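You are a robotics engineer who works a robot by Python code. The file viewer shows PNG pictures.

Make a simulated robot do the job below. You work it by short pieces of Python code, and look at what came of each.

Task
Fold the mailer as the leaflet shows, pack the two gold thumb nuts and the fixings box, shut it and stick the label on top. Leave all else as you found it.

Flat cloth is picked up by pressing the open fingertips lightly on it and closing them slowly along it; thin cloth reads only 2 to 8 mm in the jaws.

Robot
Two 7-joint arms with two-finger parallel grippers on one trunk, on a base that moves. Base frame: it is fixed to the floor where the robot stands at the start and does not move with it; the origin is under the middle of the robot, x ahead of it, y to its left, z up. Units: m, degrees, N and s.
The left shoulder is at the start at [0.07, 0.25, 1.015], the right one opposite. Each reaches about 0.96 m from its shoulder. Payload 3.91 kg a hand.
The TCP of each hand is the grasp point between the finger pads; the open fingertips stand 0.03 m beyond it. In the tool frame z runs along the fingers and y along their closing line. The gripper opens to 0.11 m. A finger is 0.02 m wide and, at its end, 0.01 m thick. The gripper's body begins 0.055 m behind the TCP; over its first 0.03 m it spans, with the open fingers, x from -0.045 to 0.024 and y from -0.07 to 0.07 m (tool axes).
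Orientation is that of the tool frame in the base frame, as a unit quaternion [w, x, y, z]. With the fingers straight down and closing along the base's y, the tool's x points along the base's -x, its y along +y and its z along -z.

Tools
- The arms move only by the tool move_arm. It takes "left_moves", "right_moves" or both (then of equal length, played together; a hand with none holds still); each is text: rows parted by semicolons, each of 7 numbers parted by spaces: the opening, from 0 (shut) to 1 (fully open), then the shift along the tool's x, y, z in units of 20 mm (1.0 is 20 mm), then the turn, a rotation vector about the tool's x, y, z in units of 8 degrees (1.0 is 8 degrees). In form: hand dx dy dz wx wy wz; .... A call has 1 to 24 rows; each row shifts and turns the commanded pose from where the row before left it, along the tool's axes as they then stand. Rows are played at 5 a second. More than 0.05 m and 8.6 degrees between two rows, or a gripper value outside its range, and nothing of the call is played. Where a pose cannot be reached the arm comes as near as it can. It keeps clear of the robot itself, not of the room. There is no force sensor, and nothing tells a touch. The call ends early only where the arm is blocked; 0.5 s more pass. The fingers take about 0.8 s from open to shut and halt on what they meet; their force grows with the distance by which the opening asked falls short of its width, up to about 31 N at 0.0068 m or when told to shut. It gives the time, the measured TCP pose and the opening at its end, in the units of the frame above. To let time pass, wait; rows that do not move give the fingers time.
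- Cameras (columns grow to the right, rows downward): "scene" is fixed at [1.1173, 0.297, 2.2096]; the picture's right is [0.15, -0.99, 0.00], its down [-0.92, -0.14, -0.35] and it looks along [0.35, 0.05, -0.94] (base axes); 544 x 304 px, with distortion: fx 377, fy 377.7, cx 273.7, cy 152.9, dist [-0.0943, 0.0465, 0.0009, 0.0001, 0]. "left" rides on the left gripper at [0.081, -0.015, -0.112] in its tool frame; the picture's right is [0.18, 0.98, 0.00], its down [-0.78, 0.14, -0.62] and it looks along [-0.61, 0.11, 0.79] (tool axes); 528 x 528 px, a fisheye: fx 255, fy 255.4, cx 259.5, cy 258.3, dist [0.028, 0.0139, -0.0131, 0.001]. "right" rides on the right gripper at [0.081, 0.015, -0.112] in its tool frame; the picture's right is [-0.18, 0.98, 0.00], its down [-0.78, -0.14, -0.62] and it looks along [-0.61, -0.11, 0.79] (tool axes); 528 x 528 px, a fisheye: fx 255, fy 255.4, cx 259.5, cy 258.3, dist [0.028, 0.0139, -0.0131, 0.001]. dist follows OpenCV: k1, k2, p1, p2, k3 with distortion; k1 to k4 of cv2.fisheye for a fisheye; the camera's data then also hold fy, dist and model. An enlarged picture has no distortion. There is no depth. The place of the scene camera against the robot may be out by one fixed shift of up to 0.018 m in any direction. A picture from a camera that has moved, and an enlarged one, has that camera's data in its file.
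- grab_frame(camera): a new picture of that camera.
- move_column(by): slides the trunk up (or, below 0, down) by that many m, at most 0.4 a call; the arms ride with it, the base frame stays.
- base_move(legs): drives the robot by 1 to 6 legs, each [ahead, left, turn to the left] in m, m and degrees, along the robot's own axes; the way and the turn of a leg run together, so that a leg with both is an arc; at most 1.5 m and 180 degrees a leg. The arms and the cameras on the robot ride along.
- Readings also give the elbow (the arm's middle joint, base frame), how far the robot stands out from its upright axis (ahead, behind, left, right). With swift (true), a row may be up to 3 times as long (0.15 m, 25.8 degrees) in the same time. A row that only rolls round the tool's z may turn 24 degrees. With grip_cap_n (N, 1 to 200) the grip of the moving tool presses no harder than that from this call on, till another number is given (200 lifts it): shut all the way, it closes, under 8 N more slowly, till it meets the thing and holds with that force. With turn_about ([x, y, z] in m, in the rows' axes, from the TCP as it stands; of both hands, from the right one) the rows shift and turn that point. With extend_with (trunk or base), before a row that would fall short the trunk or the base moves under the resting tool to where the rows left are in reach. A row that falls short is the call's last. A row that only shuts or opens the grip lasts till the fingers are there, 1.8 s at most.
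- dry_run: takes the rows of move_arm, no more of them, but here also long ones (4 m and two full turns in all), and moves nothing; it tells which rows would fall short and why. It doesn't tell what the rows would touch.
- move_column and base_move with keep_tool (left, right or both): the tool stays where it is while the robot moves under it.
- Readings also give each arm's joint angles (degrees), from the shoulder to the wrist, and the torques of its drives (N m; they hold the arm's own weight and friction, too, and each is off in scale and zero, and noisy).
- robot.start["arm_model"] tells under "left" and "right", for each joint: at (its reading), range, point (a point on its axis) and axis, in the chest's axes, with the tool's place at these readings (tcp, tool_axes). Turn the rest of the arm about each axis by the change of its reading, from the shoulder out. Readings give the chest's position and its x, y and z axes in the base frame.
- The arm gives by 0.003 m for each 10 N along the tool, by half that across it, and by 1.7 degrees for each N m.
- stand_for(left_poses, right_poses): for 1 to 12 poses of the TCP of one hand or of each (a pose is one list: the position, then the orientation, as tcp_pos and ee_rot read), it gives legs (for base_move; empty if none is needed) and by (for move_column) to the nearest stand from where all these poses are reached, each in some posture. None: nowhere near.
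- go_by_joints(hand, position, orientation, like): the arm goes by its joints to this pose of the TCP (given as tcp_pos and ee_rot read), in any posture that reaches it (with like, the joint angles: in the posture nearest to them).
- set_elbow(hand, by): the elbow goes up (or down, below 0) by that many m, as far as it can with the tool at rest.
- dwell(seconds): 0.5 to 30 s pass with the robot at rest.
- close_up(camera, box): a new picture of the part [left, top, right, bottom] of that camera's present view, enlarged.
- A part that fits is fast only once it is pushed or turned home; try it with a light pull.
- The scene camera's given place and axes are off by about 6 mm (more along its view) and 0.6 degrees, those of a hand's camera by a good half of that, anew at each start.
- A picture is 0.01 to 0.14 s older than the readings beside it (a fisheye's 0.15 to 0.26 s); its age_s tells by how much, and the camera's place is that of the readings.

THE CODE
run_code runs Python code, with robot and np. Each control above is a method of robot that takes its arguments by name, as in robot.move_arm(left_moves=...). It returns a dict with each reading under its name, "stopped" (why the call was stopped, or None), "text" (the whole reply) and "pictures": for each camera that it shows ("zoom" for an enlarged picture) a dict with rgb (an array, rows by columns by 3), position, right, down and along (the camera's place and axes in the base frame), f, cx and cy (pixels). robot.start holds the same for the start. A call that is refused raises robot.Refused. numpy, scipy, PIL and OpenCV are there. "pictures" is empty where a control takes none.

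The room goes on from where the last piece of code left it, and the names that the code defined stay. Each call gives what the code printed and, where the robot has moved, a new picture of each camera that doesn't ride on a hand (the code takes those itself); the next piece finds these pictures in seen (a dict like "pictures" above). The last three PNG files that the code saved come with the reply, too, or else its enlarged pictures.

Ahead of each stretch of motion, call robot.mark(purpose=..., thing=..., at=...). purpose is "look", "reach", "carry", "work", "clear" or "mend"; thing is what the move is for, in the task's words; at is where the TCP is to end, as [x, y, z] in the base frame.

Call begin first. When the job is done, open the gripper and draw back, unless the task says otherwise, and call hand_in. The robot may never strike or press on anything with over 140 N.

Request:
begin()

```text
The code runs in /workdir/runs/start0.
time: 0.0
left_tcp_pos: [0.4841, 0.2785, 0.9678]
left_ee_rot: [-0.001, -0.001, 1.0, 0.0]
left_grip_width: 0.1101
left_joint angles: [84.0, 54.9, -58.4, 117.2, -80.5, 115.2, -116.5]
left_joint torques: [18.43, 2.39, 9.49, -1.73, -0.13, -0.05, 0.45]
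left_elbow: [0.3129, 0.5667, 0.9983]
right_tcp_pos: [0.5635, -0.1245, 0.9461]
right_ee_rot: [-0.001, 0.0, 1.0, 0.0]
right_grip_width: 0.1101
right_joint angles: [84.1, 30.2, -63.4, 101.3, -90.8, 114.0, -110.3]
right_joint torques: [26.74, 3.24, 12.63, -1.17, 0.3, -0.09, -0.14]
right_elbow: [0.4234, -0.4382, 0.9859]
trunk travel left (down, up): [-0.45, 0.49]
robot x, y, heading: [-0.0003, -0.0025, -0.1]
stands out: [0.615, 0.29, 0.651, 0.516]
chest position: [0.0055, 0.0007, 1.0163]
chest axes: [[1.0, 0.0, -0.0039], [0.0, 1.0, -0.0006], [0.0039, 0.0006, 1.0]]
at 0 s; pictures: scene
```

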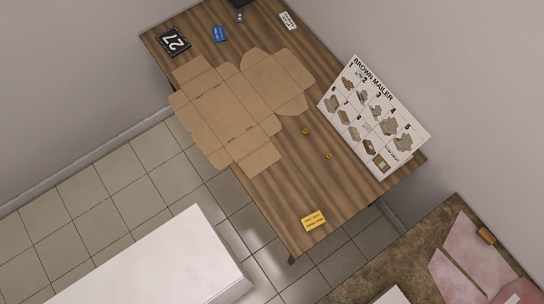

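```python
from PIL import Image
import os
print(robot.start.keys())
for k,v in robot.start.items():
    if k not in('pictures','text'): print(k,v)
p=robot.start['pictures']['scene']
print({k:v for k,v in p.items() if k!='rgb'})
r=robot.close_up(camera='scene',box=[310,45,440,190])
print(r['text'])
z=r['pictures']['zoom']
print({k:v for k,v in z.items() if k!='rgb'}, z['rgb'].shape)
Image.fromarray(z['rgb']).save('leaf.png')
r=robot.close_up(camera='scene',box=[150,30,330,190])
Image.fromarray(r['pictures']['zoom']['rgb']).save('mail.png')
r=robot.close_up(camera='scene',box=[140,0,320,100])
Image.fromarray(r['pictures']['zoom']['rgb']).save('top.png')
```

```text
dict_keys(['stopped', 'text', 'time', 'left_tcp_pos', 'left_ee_rot', 'left_grip_width', 'left_joint angles', 'left_joint torques', 'left_elbow', 'right_tcp_pos', 'right_ee_rot', 'right_grip_width', 'right_joint angles', 'right_joint torques', 'right_elbow', 'trunk travel left (down, up)', 'robot x, y, heading', 'stands out', 'chest position', 'chest axes', 'pictures', 'arm_model'])
stopped None
time 0.0
left_tcp_pos [0.4841, 0.2785, 0.9678]
left_ee_rot [-0.001, -0.001, 1.0, 0.0]
left_grip_width 0.1101
left_joint angles [84.0, 54.9, -58.4, 117.2, -80.5, 115.2, -116.5]
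left_joint torques [18.43, 2.39, 9.49, -1.73, -0.13, -0.05, 0.45]
left_elbow [0.3129, 0.5667, 0.9983]
right_tcp_pos [0.5635, -0.1245, 0.9461]
right_ee_rot [-0.001, 0.0, 1.0, 0.0]
right_grip_width 0.1101
right_joint angles [84.1, 30.2, -63.4, 101.3, -90.8, 114.0, -110.3]
right_joint torques [26.74, 3.24, 12.63, -1.17, 0.3, -0.09, -0.14]
right_elbow [0.4234, -0.4382, 0.9859]
trunk travel left (down, up) [-0.45, 0.49]
robot x, y, heading [-0.0003, -0.0025, -0.1]
stands out [0.615, 0.29, 0.651, 0.516]
chest position [0.0055, 0.0007, 1.0163]
chest axes [[1.0, 0.0, -0.0039], [0.0, 1.0, -0.0006], [0.0039, 0.0006, 1.0]]
arm_model {'left': {'at': [84.05, 54.85, -58.39, 117.16, -80.48, 115.19, -116.47], 'range': [[-66.0, 170.0], [-23.0, 147.0], [-147.0, 147.0], [2.0, 144.0], [-164.0, 164.0], [-115.0, 115.0], [-172.0, 172.0]], 'point': [[0.066, 0.1738, 0.0007], [0.066, 0.2494, 0.0007], [0.1347, 0.3475, -0.0061], [0.31, 0.5666, -0.013], [0.3746, 0.4808, 0.0408], [0.4756, 0.2771, 0.1484], [0.476, 0.2771, 0.0934]], 'axis': [[0.0, -1.0, -0.0006], [0.0998, -0.0006, 0.995], [-0.5728, -0.8177, 0.057], [0.3414, -0.3012, -0.8903], [-0.4015, 0.8097, -0.4279], [0.8946, 0.4469, 0.0062], [-0.0067, -0.0005, 1.0]], 'slides': [False, False, False, False, False, False, False], 'tcp': [0.4768, 0.2772, -0.0416], 'tool_axes': [[-1.0, -0.0014, -0.0067], [-0.0014, 1.0, 0.0005], [0.0067, 0.0005, -1.0]]}, 'right': {'at': [84.08, 30.19, -63.44, 101.27, -90.78, 114.02, -110.32], 'range': [[-66.0, 170.0], [-23.0, 147.0], [-147.0, 147.0], [2.0, 144.0], [-164.0, 164.0], [-115.0, 115.0], [-172.0, 172.0]], 'point': [[0.066, -0.175, 0.0005], [0.066, -0.2506, 0.0004], [0.1692, -0.311, -0.0099], [0.4199, -0.4363, -0.026], [0.4759, -0.3418, 0.0224], [0.555, -0.1263, 0.1255], [0.5554, -0.1263, 0.0705]], 'axis': [[0.0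, -1.0, -0.0006], [-0.0993, 0.0006, -0.9951], [0.8601, -0.5029, -0.0861], [-0.1349, -0.387, 0.9122], [0.3145, 0.8563, 0.4098], [-0.9377, 0.3474, -0.0062], [0.0069, 0.0007, -1.0]], 'slides': [False, False, False, False, False, False, False], 'tcp': [0.5563, -0.1262, -0.0645], 'tool_axes': [[-1.0, 0.0001, -0.0069], [0.0001, 1.0, 0.0007], [0.0069, 0.0007, -1.0]]}}
{'position': array([1.1173, 0.297 , 2.2096]), 'right': array([ 0.1549, -0.9879,  0.    ]), 'down': array([-0.9237, -0.1448, -0.3547]), 'along': array([ 0.3504,  0.0549, -0.935 ]), 'f': 377.0, 'cx': 273.7, 'cy': 152.9, 'fy': 377.7, 'dist': array([-0.0943,  0.0465,  0.0009,  0.0001,  0.    ]), 'model': 'radial', 'age_s': 0.096}
2.07 times; it has an f, cx and cy of its own
{'position': array([1.1173, 0.297 , 2.2096]), 'right': array([ 0.1549, -0.9879,  0.    ]), 'down': array([-0.9237, -0.1448, -0.3547]), 'along': array([ 0.3504,  0.0549, -0.935 ]), 'f': 782.2, 'cx': 57.4, 'cy': 229.1, 'age_s': 0.096} (307, 544, 3)
at 0 s; pictures: leaf.png, mail.png, top.png
```

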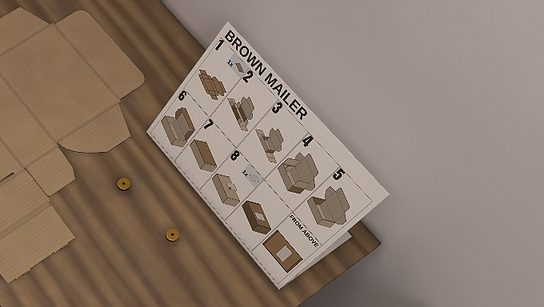

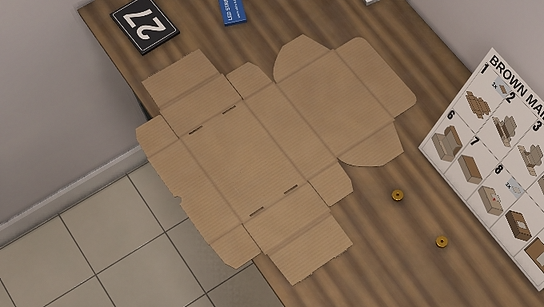

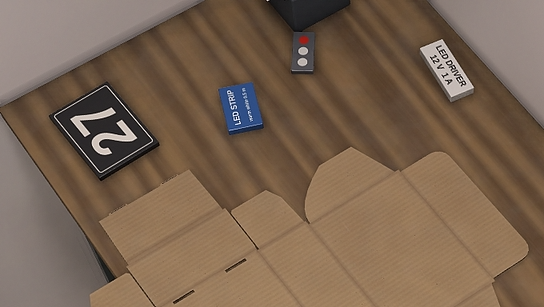

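```python
import cv2
def zoom(cam,box,name=None,up=2):
    r=robot.close_up(camera=cam,box=box)
    z=r['pictures']['zoom']
    if name:
        im=Image.fromarray(z['rgb']); im=im.resize((im.width*up,im.height*up),Image.LANCZOS); im.save(name)
    return z
zs=[]
zs.append(zoom('scene',[320,52,400,102],'a.png'))
zs.append(zoom('scene',[315,85,395,135],'b.png'))
zs.append(zoom('scene',[355,105,435,155],'c.png'))
for z in zs: print(z['f'],z['rgb'].shape)
```

```text
2250.9 (307, 544, 3)
2277.2 (307, 544, 3)
2277.2 (307, 544, 3)
at 0 s; pictures: a.png, b.png, c.png
```

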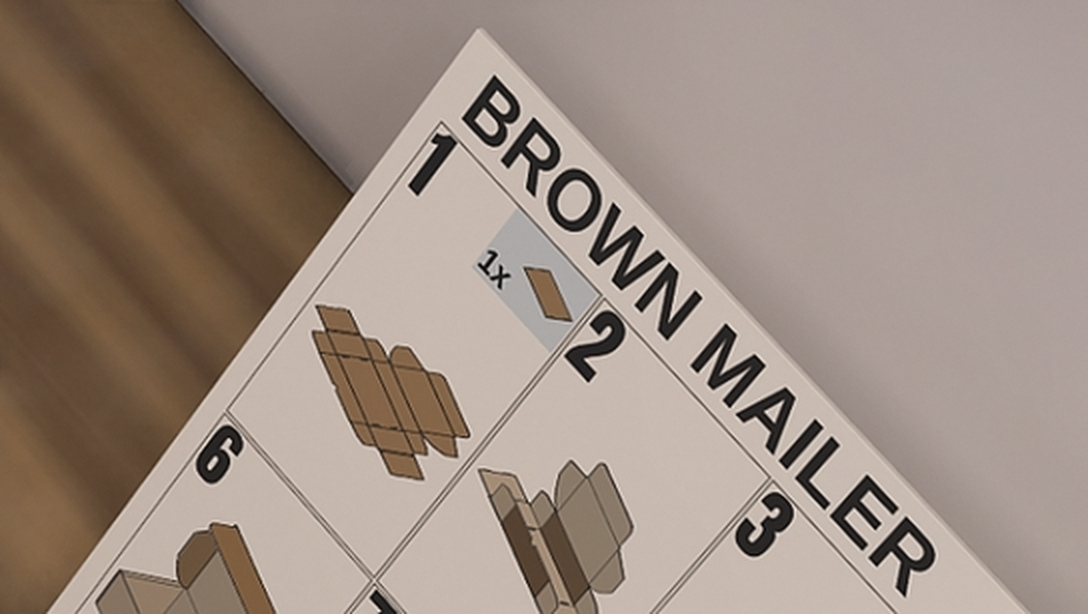

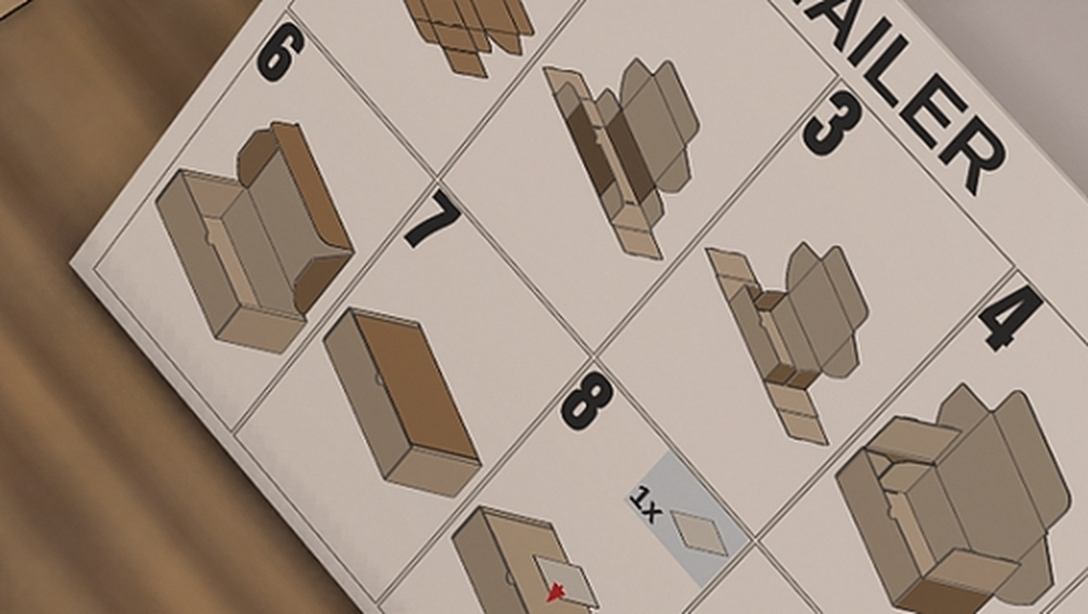

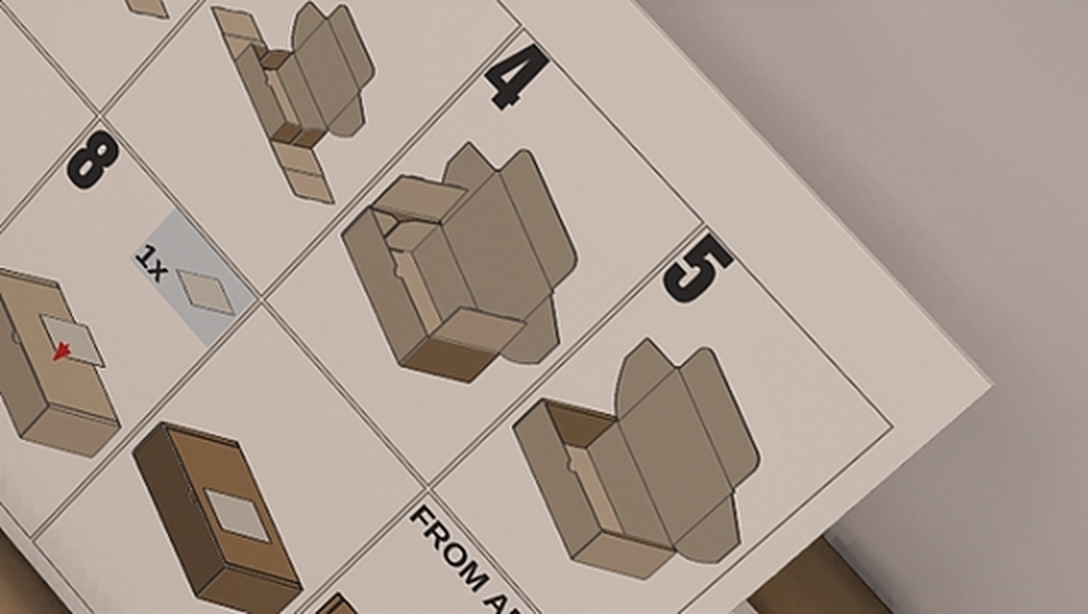

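```python
def proj(p,P):
    P=np.asarray(P,float); d=P-p['position']
    x=d@p['right']; y=d@p['down']; z=d@p['along']
    f=p['f']; fy=p.get('fy',f); m=p.get('model')
    if m is None or 'dist' not in p:
        return np.stack([p['cx']+f*x/z,p['cy']+fy*y/z],-1)
    k=p['dist']
    if m=='radial':
        a=x/z;b=y/z;r2=a*a+b*b
        s=1+k[0]*r2+k[1]*r2**2+k[4]*r2**3
        xd=a*s+2*k[2]*a*b+k[3]*(r2+2*a*a); yd=b*s+k[2]*(r2+2*b*b)+2*k[3]*a*b
        return np.stack([p['cx']+f*xd,p['cy']+fy*yd],-1)
    r=np.hypot(x,y); th=np.arctan2(r,z)
    td=th*(1+k[0]*th**2+k[1]*th**4+k[2]*th**6+k[3]*th**8)
    s=td/np.maximum(r,1e-9)
    return np.stack([p['cx']+f*x*s,p['cy']+fy*y*s],-1)
def ray(p,uv):
    u,v=uv; f=p['f']; fy=p.get('fy',f); m=p.get('model')
    a=(u-p['cx'])/f; b=(v-p['cy'])/fy
    if m is None or 'dist' not in p: d=np.array([a,b,1.])
    elif m=='radial':
        K=np.array([[f,0,p['cx']],[0,fy,p['cy']],[0,0,1]])
        q=cv2.undistortPoints(np.array([[[u,v]]],float),K,np.array(p['dist']))[0,0]; d=np.array([q[0],q[1],1.])
    else:
        k=p['dist']; td=np.hypot(a,b); th=td
        for _ in range(30): th=td/(1+k[0]*th**2+k[1]*th**4+k[2]*th**6+k[3]*th**8)
        d=np.array([a/max(td,1e-9)*np.sin(th),b/max(td,1e-9)*np.sin(th),np.cos(th)])
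    w=d[0]*p['right']+d[1]*p['down']+d[2]*p['along']
    return w/np.linalg.norm(w)
def hit(p,uv,z):
    d=ray(p,uv); return p['position']+d*(z-p['position'][2])/d[2]
L=robot.grab_frame(camera='left')['pictures']['left']
Rr=robot.grab_frame(camera='right')['pictures']['right']
print({k:v for k,v in L.items() if k!='rgb'})
Image.fromarray(np.hstack([L['rgb'],Rr['rgb']])).save('h.png')
S0=robot.start['pictures']['scene']
for uv in [(139,35),(293,258),(428,159),(305,131),(329,156),(313,220)]:
    print(uv,hit(S0,uv,0.75))
```

```text
{'position': array([0.4018, 0.2634, 1.0802]), 'right': array([-0.1796,  0.9837, -0.0013]), 'down': array([0.7764, 0.1426, 0.6139]), 'along': array([ 0.6041,  0.1093, -0.7893]), 'f': 255.0, 'cx': 259.5, 'cy': 258.3, 'fy': 255.4, 'dist': array([ 0.028 ,  0.0139, -0.0131,  0.001 ]), 'model': 'fisheye', 'age_s': 0.161}
(139, 35) [2.16219317 1.11626798 0.75      ]
(293, 258) [1.25792154 0.24539131 0.75      ]
(428, 159) [ 1.73751953 -0.25819006  0.75      ]
(305, 131) [1.78276085 0.26699325 0.75      ]
(329, 156) [1.6862372 0.1546327 0.75     ]
(313, 220) [1.41258703 0.18841412 0.75      ]
at 0 s; pictures: h.png
```

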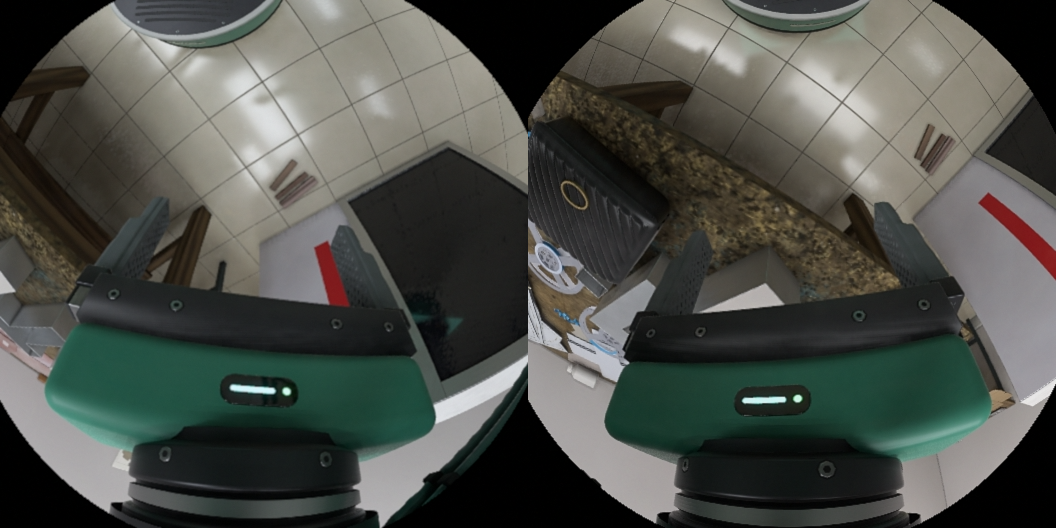

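```python
def up(rgb,k): 
    im=Image.fromarray(rgb); return im.resize((int(im.width*k),int(im.height*k)),Image.LANCZOS)
up(S0['rgb'],2.5).save('a.png')
def persp(p,az,el,fov=100,W=900,H=700):
    a=np.radians(az);e=np.radians(el)
    al=np.array([np.cos(a)*np.cos(e),np.sin(a)*np.cos(e),np.sin(e)]); rt=np.array([np.sin(a),-np.cos(a),0]); dn=np.cross(al,rt)
    f=W/2/np.tan(np.radians(fov/2))
    u,v=np.meshgrid(np.arange(W)-W/2,np.arange(H)-H/2)
    P=p['position']+al+u[...,None]/f*rt+v[...,None]/f*dn
    q=proj(p,P).astype(np.float32)
    return cv2.remap(p['rgb'],q[...,0],q[...,1],cv2.INTER_CUBIC)
up(np.rot90(L['rgb'],2).copy(),2).save('b.png')
up(np.rot90(Rr['rgb'],2).copy(),2).save('c.png')
```

```text
at 0 s; pictures: a.png, b.png, c.png
```

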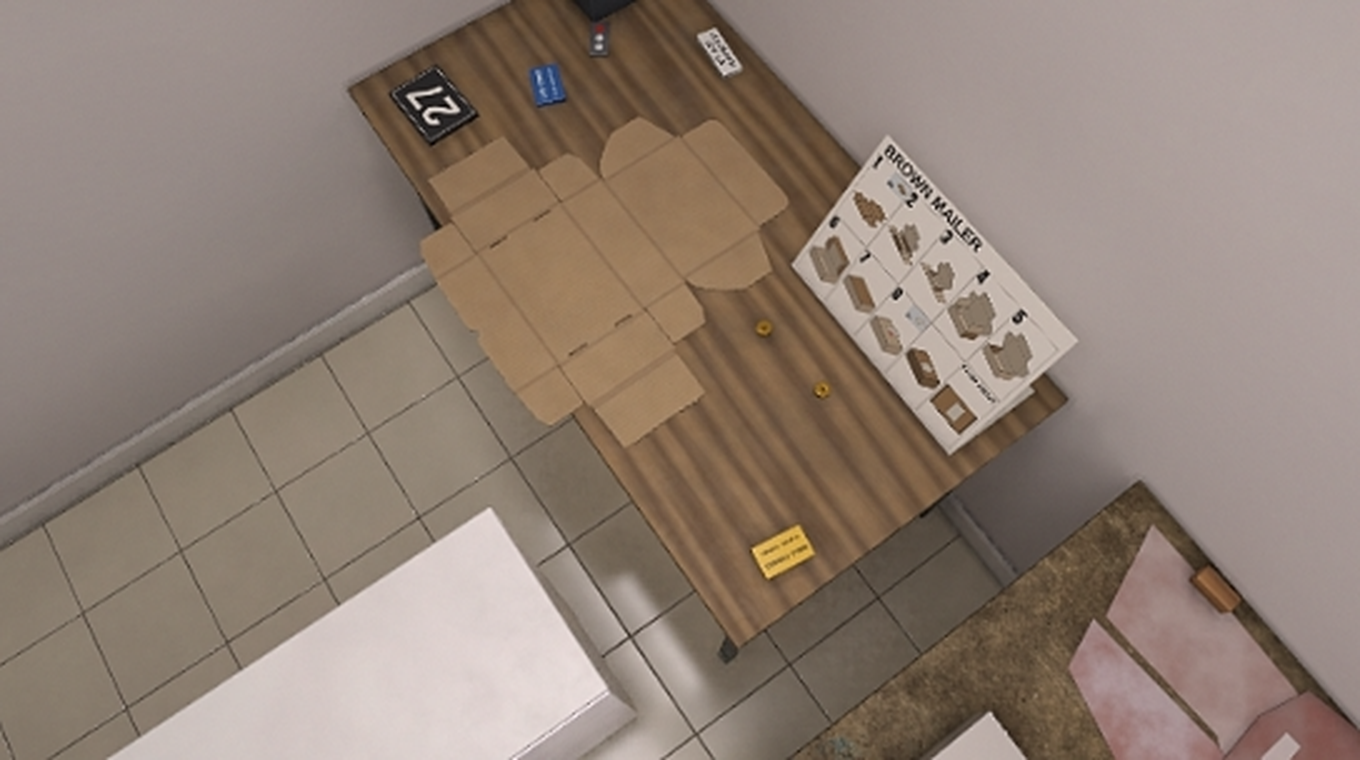

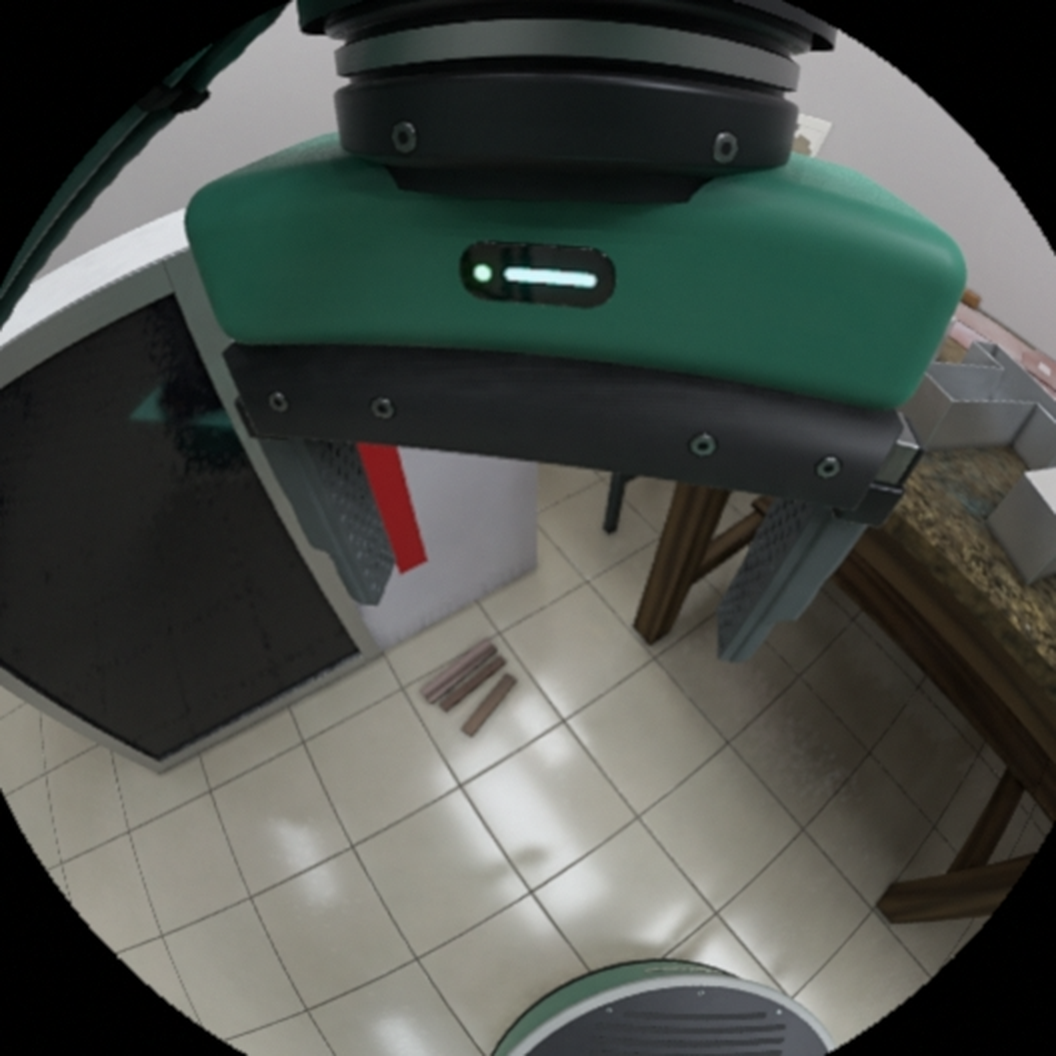

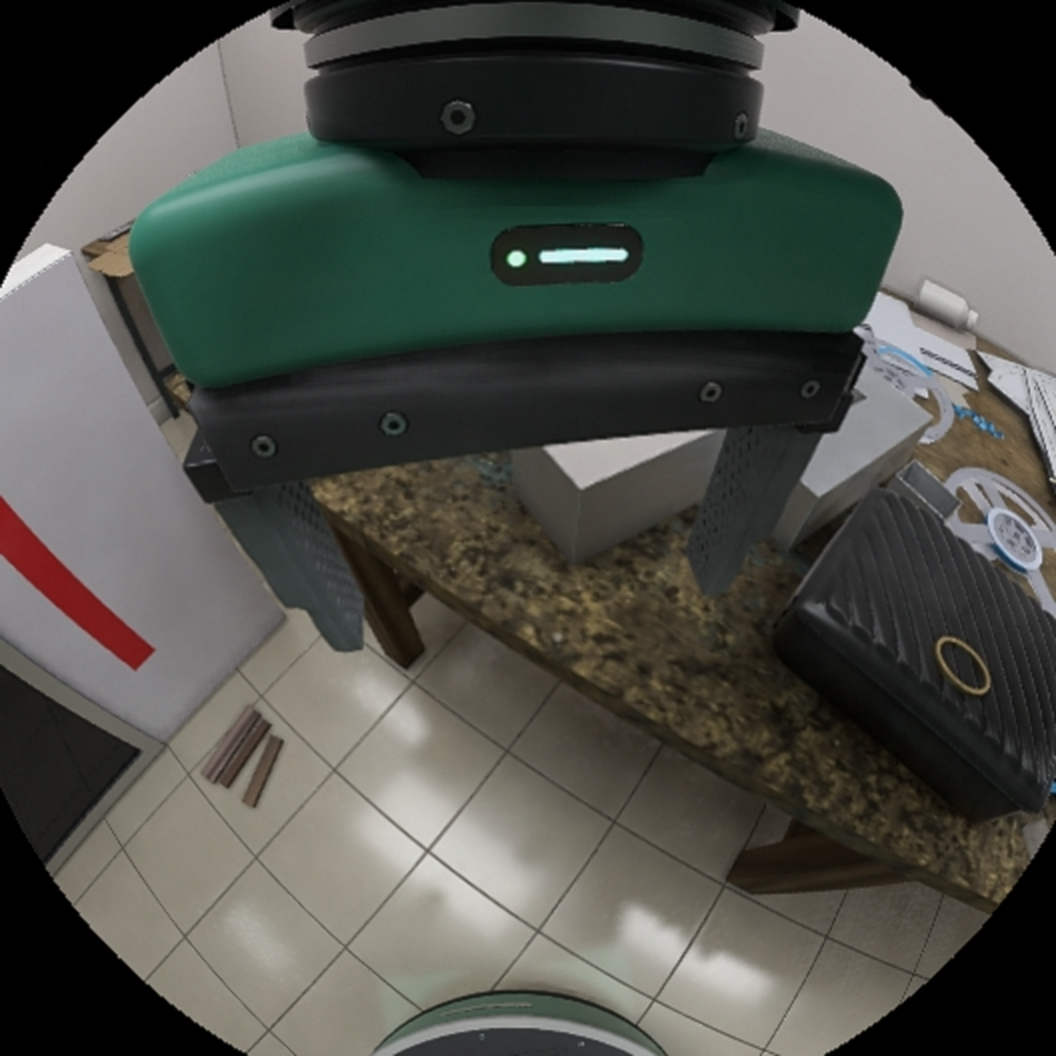

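```python
def topmap(p,z,xr,yr,res,grid=0.5):
    xs=np.arange(xr[1],xr[0],-res); ys=np.arange(yr[1],yr[0],-res)
    X,Y=np.meshgrid(xs,ys,indexing='ij')
    P=np.stack([X,Y,np.full_like(X,z)],-1)
    q=proj(p,P).astype(np.float32)
    d=(P-p['position']); c=(d@p['along'])/np.linalg.norm(d,axis=-1)
    im=cv2.remap(p['rgb'],q[...,0],q[...,1],cv2.INTER_CUBIC)
    im[c<(0.3 if p.get('model')=='fisheye' else 0.7)]=0
    if grid:
        for x in np.arange(np.ceil(xr[0]/grid)*grid,xr[1],grid):
            r=int((xr[1]-x)/res); cv2.line(im,(0,r),(im.shape[1],r),(0,255,255),1); cv2.putText(im,'x%.1f'%x,(2,r-2),0,0.4,(255,255,0),1)
        for y in np.arange(np.ceil(yr[0]/grid)*grid,yr[1],grid):
            r=int((yr[1]-y)/res); cv2.line(im,(r,0),(r,im.shape[0]),(0,255,255),1); cv2.putText(im,'y%.1f'%y,(r+2,12),0,0.4,(255,255,0),1)
    return im
for n,p in (('a',S0),('b',L),('c',Rr)):
    Image.fromarray(topmap(p,0,(-1.5,3.5),(-1.5,3.5),0.005)).save(n+'.png')
```

```text
at 0 s; pictures: a.png, b.png, c.png
```

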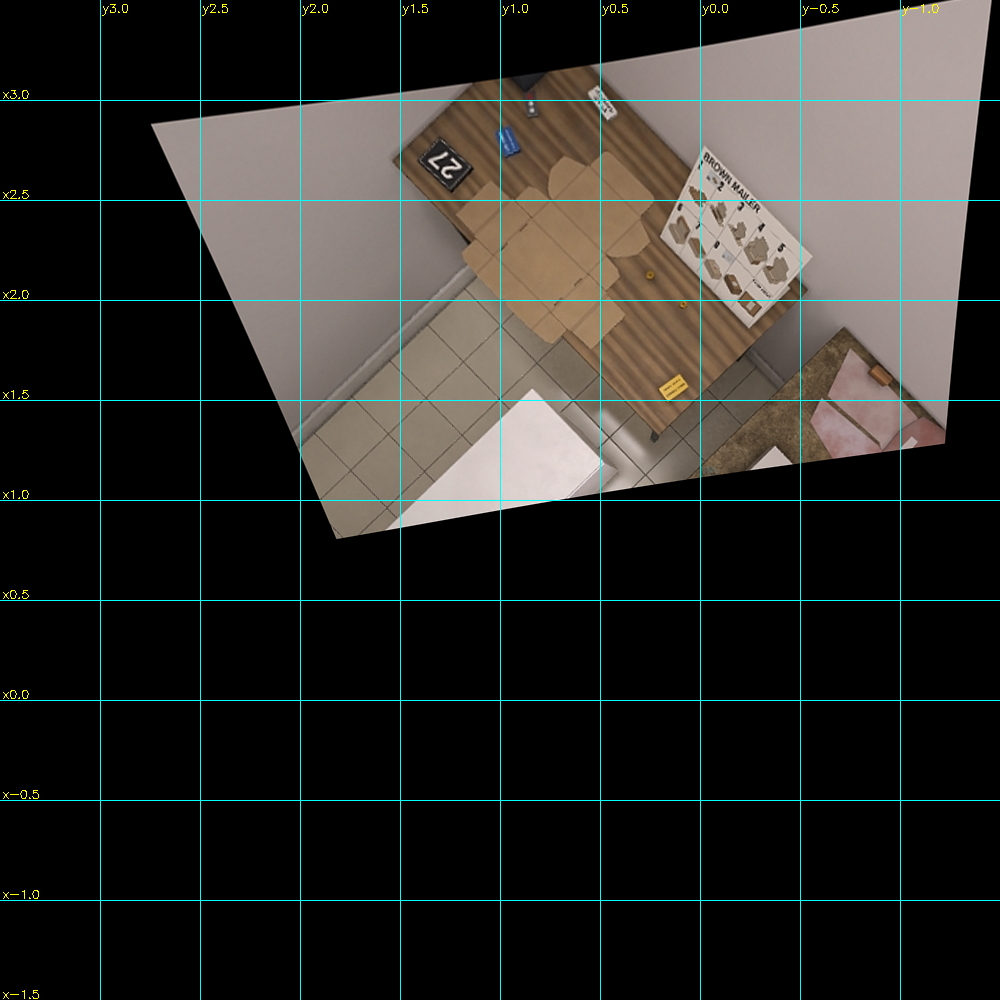

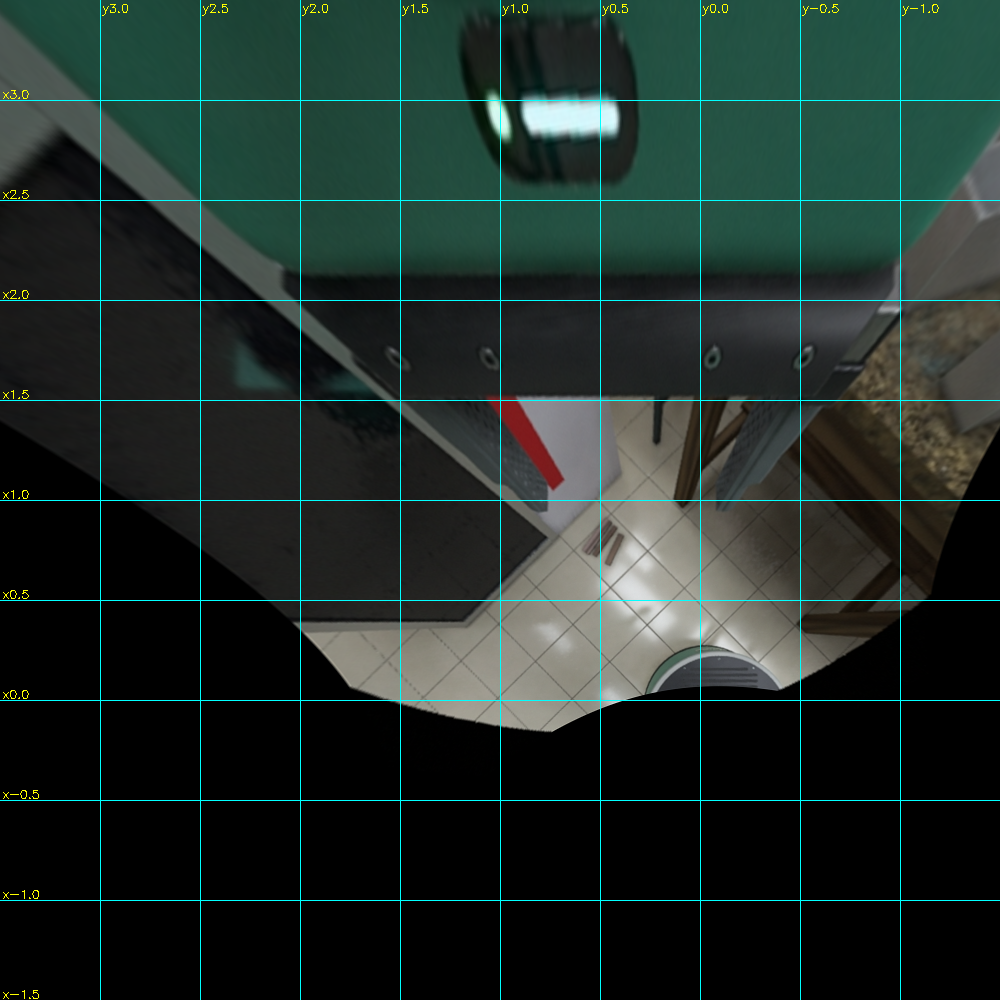

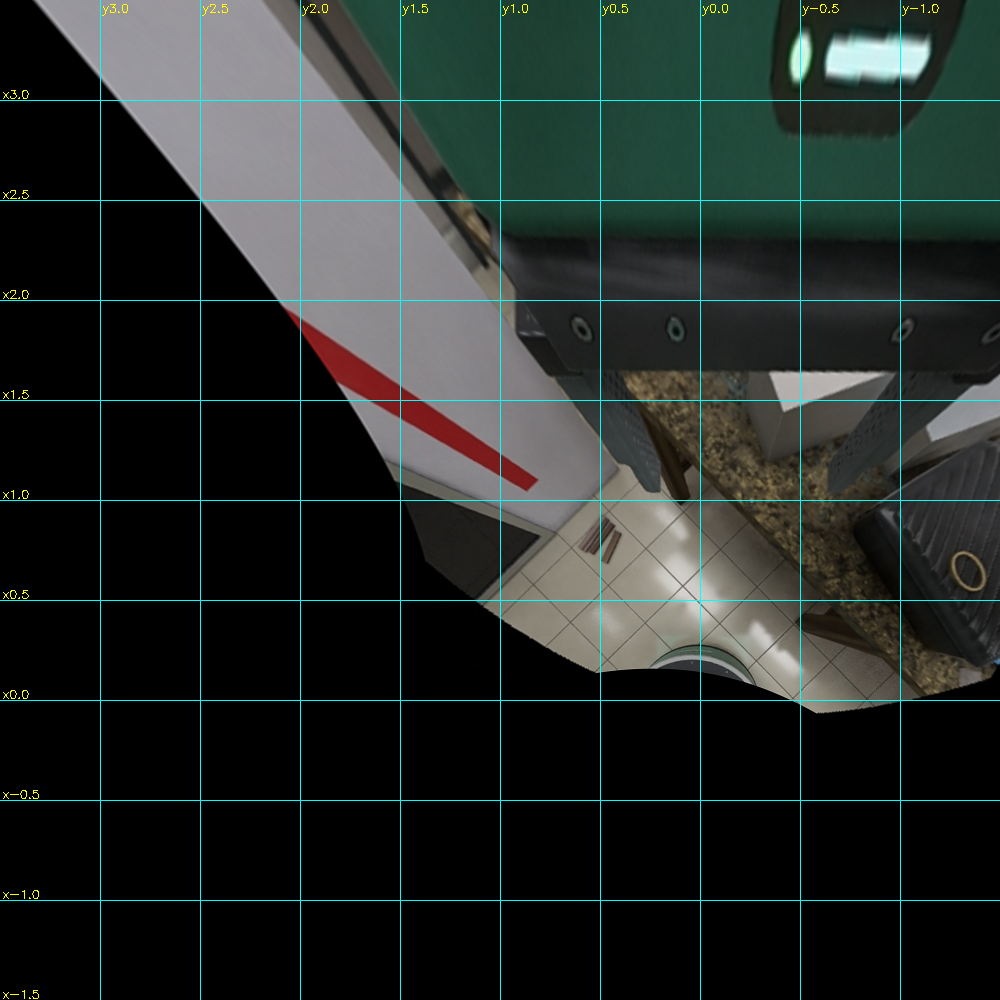

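```python
z1=zoom('scene',[285,200,345,240],'a.png')
z2=zoom('scene',[215,0,305,50],'b.png')
z3=zoom('scene',[340,130,420,185],'c.png')
```

```text
at 0 s; pictures: a.png, b.png, c.png
```

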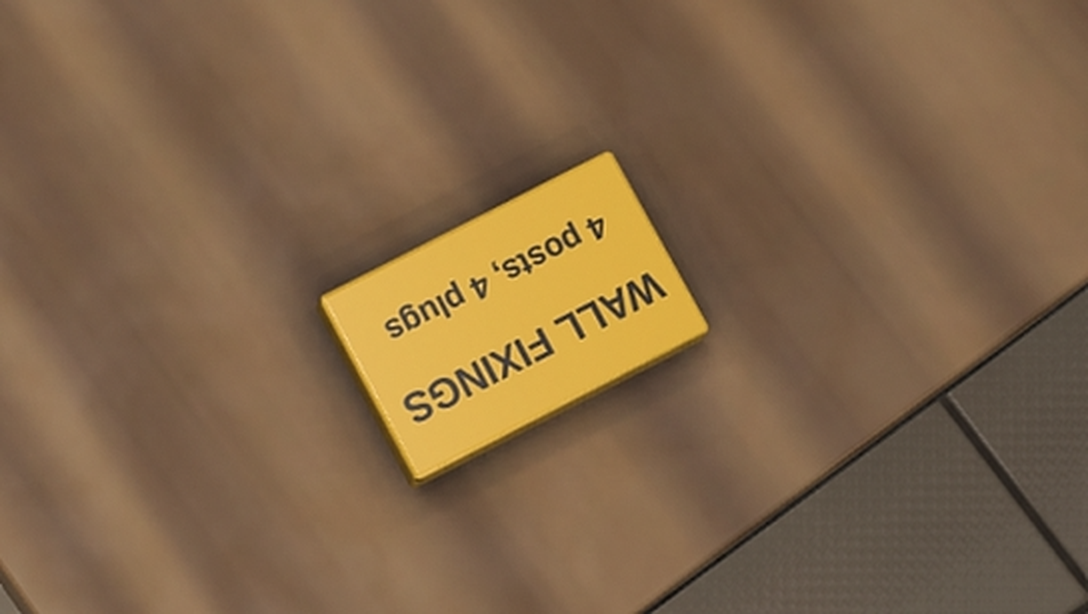

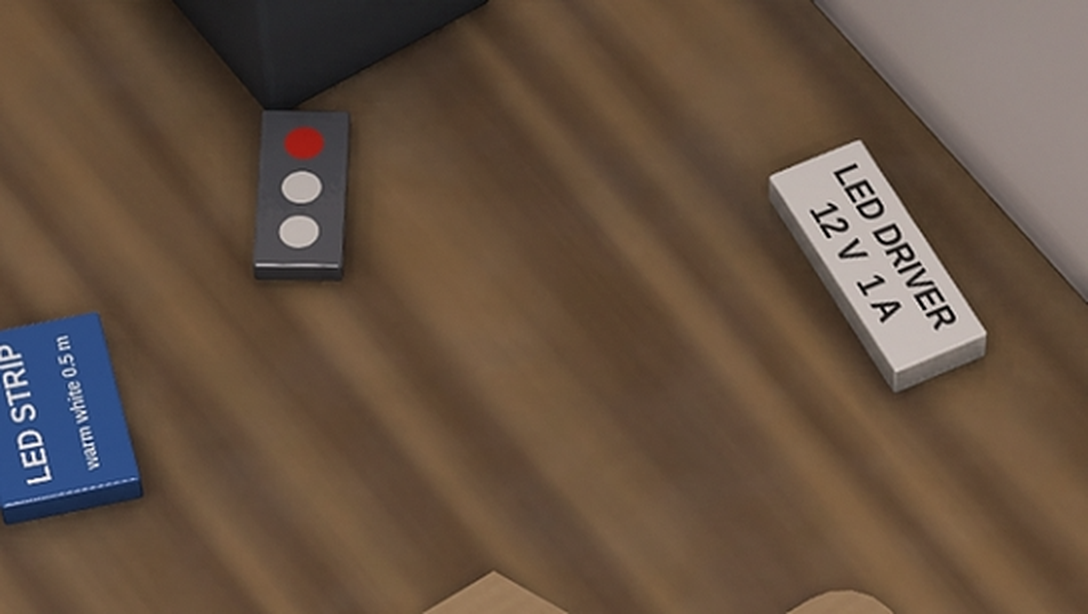

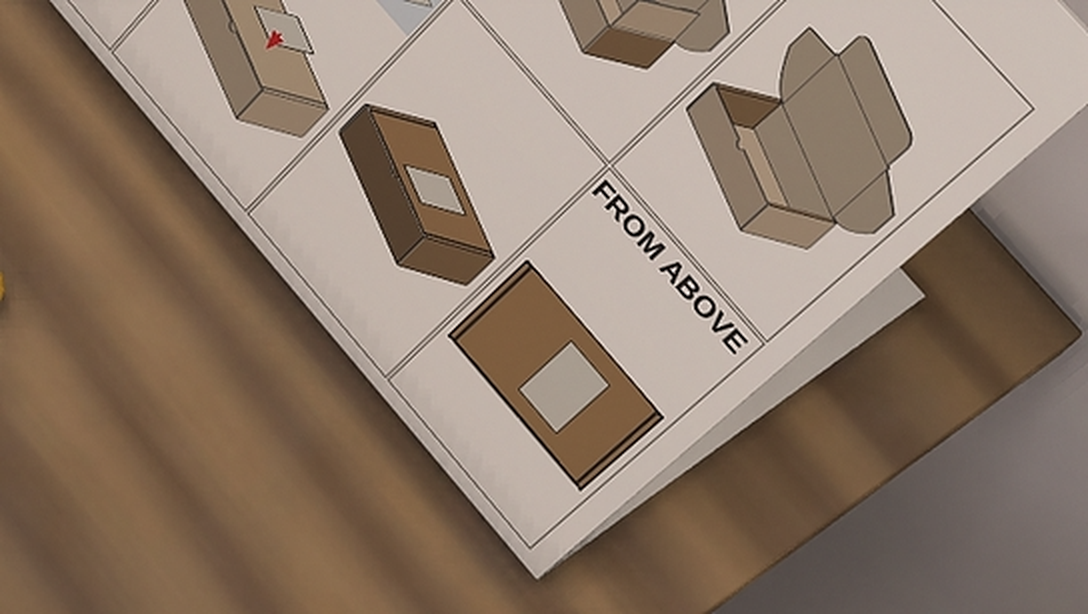

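```python
def tiles(cam,box,step=(80,44),size=(90,51)):
    out=[]
    for y in range(box[1],box[3],step[1]):
        for x in range(box[0],box[2],step[0]):
            x2=min(x,544-size[0]); y2=min(y,304-size[1])
            out.append(zoom(cam,[x2,y2,x2+size[0],y2+size[1]]))
    return out
def mosaic(ts,P):
    acc=np.zeros(P.shape[:2]+(3,),np.float32); w=np.zeros(P.shape[:2],np.float32)
    for t in ts:
        q=proj(t,P).astype(np.float32); H,W=t['rgb'].shape[:2]
        m=np.clip(np.minimum(np.minimum(q[...,0],W-1-q[...,0]),np.minimum(q[...,1],H-1-q[...,1])),0,20)
        if m.max()<=0: continue
        acc+=cv2.remap(t['rgb'],q[...,0],q[...,1],cv2.INTER_CUBIC)*m[...,None]; w+=m
    return (acc/np.maximum(w,1e-6)[...,None]).clip(0,255).astype(np.uint8)
T0=tiles('scene',[130,0,440,265])
print(len(T0))
# leaflet corners (original px)
c=[(354.5,54),(431,136),(380,182),(317,105.5)]
pts=np.array([hit(S0,q,0.75) for q in c])[:,:2].astype(np.float32)
W,H=1800,1150
Hm=cv2.getPerspectiveTransform(np.float32([[0,0],[W,0],[W,H],[0,H]]),pts)
u,v=np.meshgrid(np.arange(W),np.arange(H))
q=np.stack([u,v,np.ones_like(u)],-1)@Hm.T
P=np.stack([q[...,0]/q[...,2],q[...,1]/q[...,2],np.full(u.shape,0.75)],-1)
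leaf=mosaic(T0,P)
Image.fromarray(leaf).save('a.png')
```

```text
28
at 0 s; pictures: a.png
```

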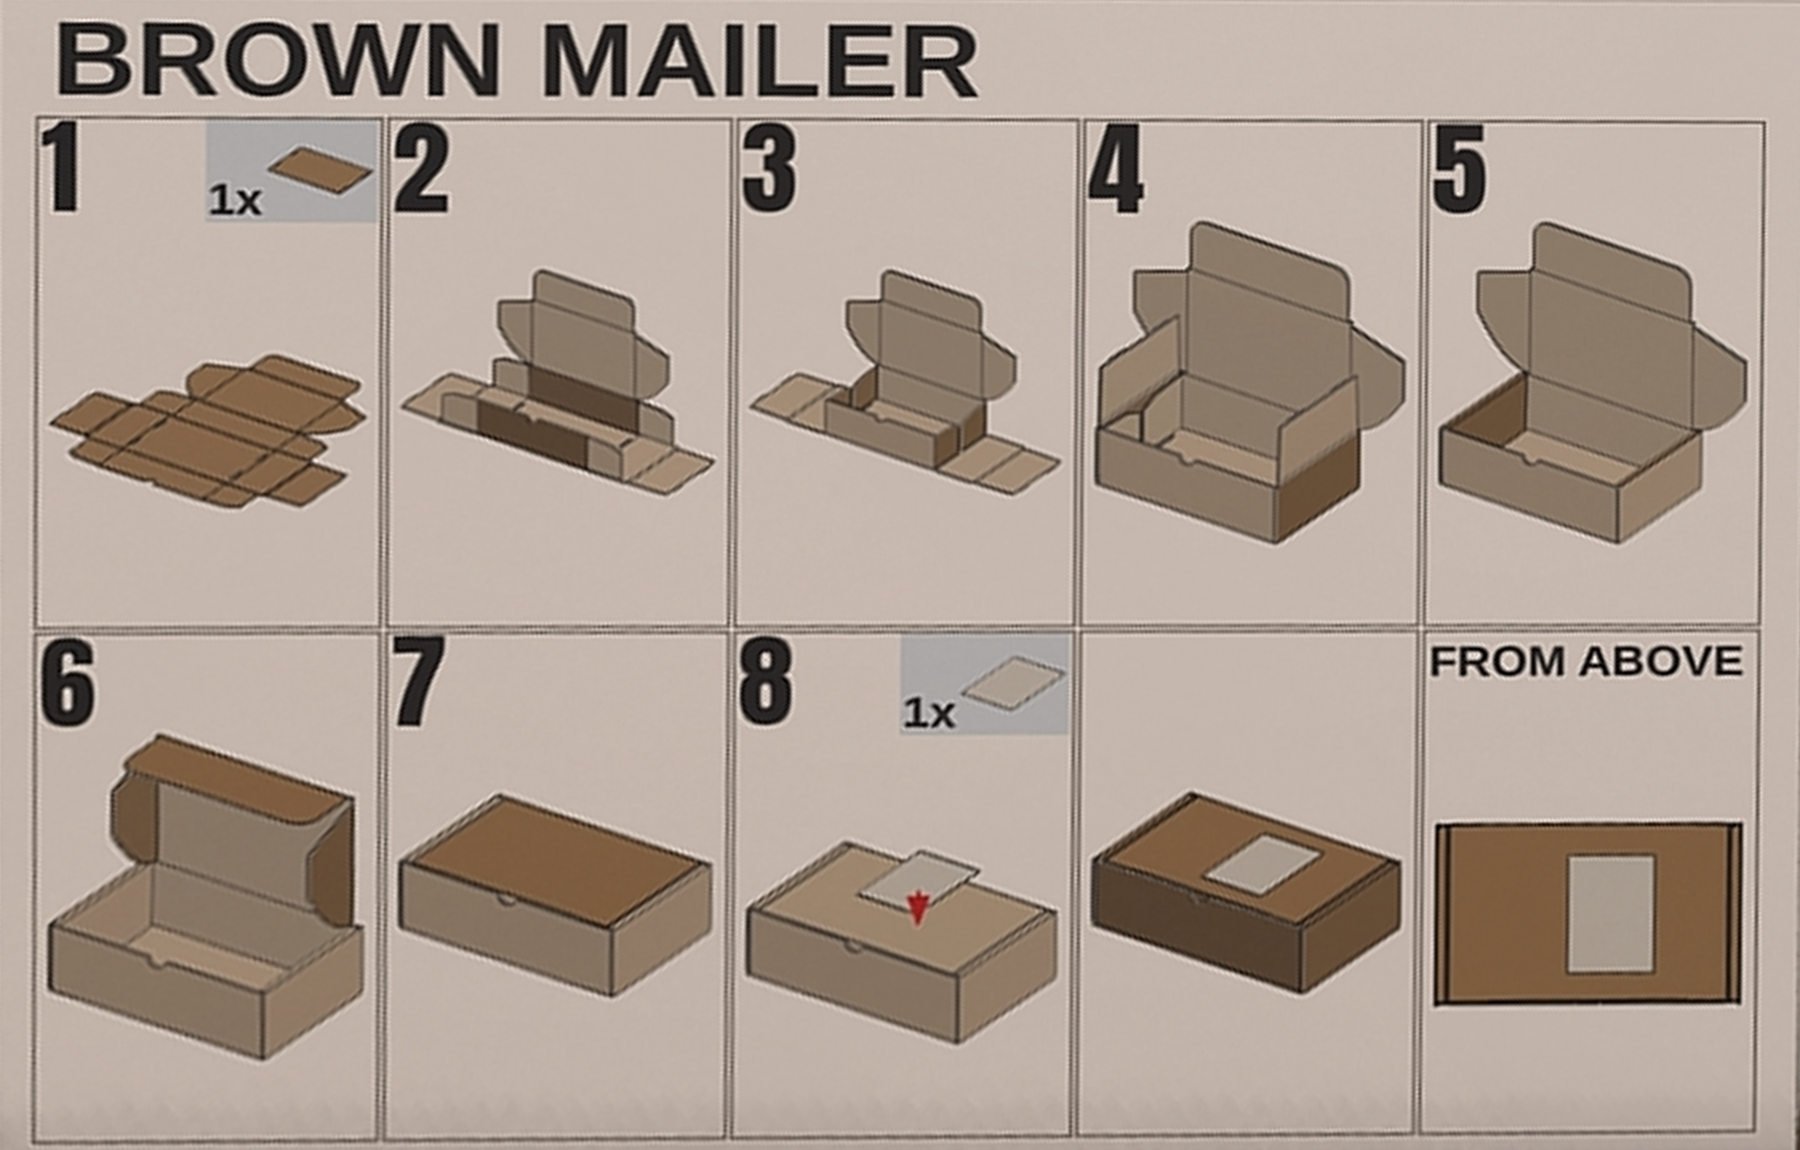

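```python
HD=-46.0
def FL(hd=None):
    a=np.radians(HD if hd is None else hd); return np.array([np.cos(a),np.sin(a),0]),np.array([-np.sin(a),np.cos(a),0])
def W_(f,l,z):
    F,Lv=FL(); return np.asarray(f,float)[...,None]*F+np.asarray(l,float)[...,None]*Lv+np.asarray(z,float)[...,None]*np.array([0,0,1.])
def R_(P):
    F,Lv=FL(); P=np.asarray(P,float); return np.stack([P@F,P@Lv,P[...,2]],-1)
def rmap(ts,z,fr,lr,res,grid=0.1):
    fs=np.arange(fr[1],fr[0],-res); ls=np.arange(lr[1],lr[0],-res)
    X,Y=np.meshgrid(fs,ls,indexing='ij')
    im=mosaic(ts,W_(X,Y,np.full_like(X,z)))
    if grid:
        for x in np.arange(np.ceil(fr[0]/grid)*grid,fr[1],grid):
            r=int(round((fr[1]-x)/res)); cv2.line(im,(0,r),(12,r),(0,255,255),1); cv2.putText(im,'f%.2f'%x,(14,r+4),0,0.4,(255,255,0),1)
            for y in np.arange(np.ceil(lr[0]/grid)*grid,lr[1],grid):
                c=int(round((lr[1]-y)/res)); cv2.drawMarker(im,(c,r),(0,255,255),0,5,1)
        for y in np.arange(np.ceil(lr[0]/grid)*grid,lr[1],grid):
            r=int(round((lr[1]-y)/res)); cv2.line(im,(r,0),(r,12),(0,255,255),1); cv2.putText(im,'l%.2f'%y,(r+2,22),0,0.4,(255,255,0),1)
    return im
Image.fromarray(rmap(T0,0.75,(0.55,1.5),(1.0,2.4),0.001)).save('a.png')
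Image.fromarray(rmap(T0,0.75,(0.6,1.3),(1.4,2.15),0.0005)).save('b.png')
```

```text
at 0 s; pictures: a.png, b.png
```

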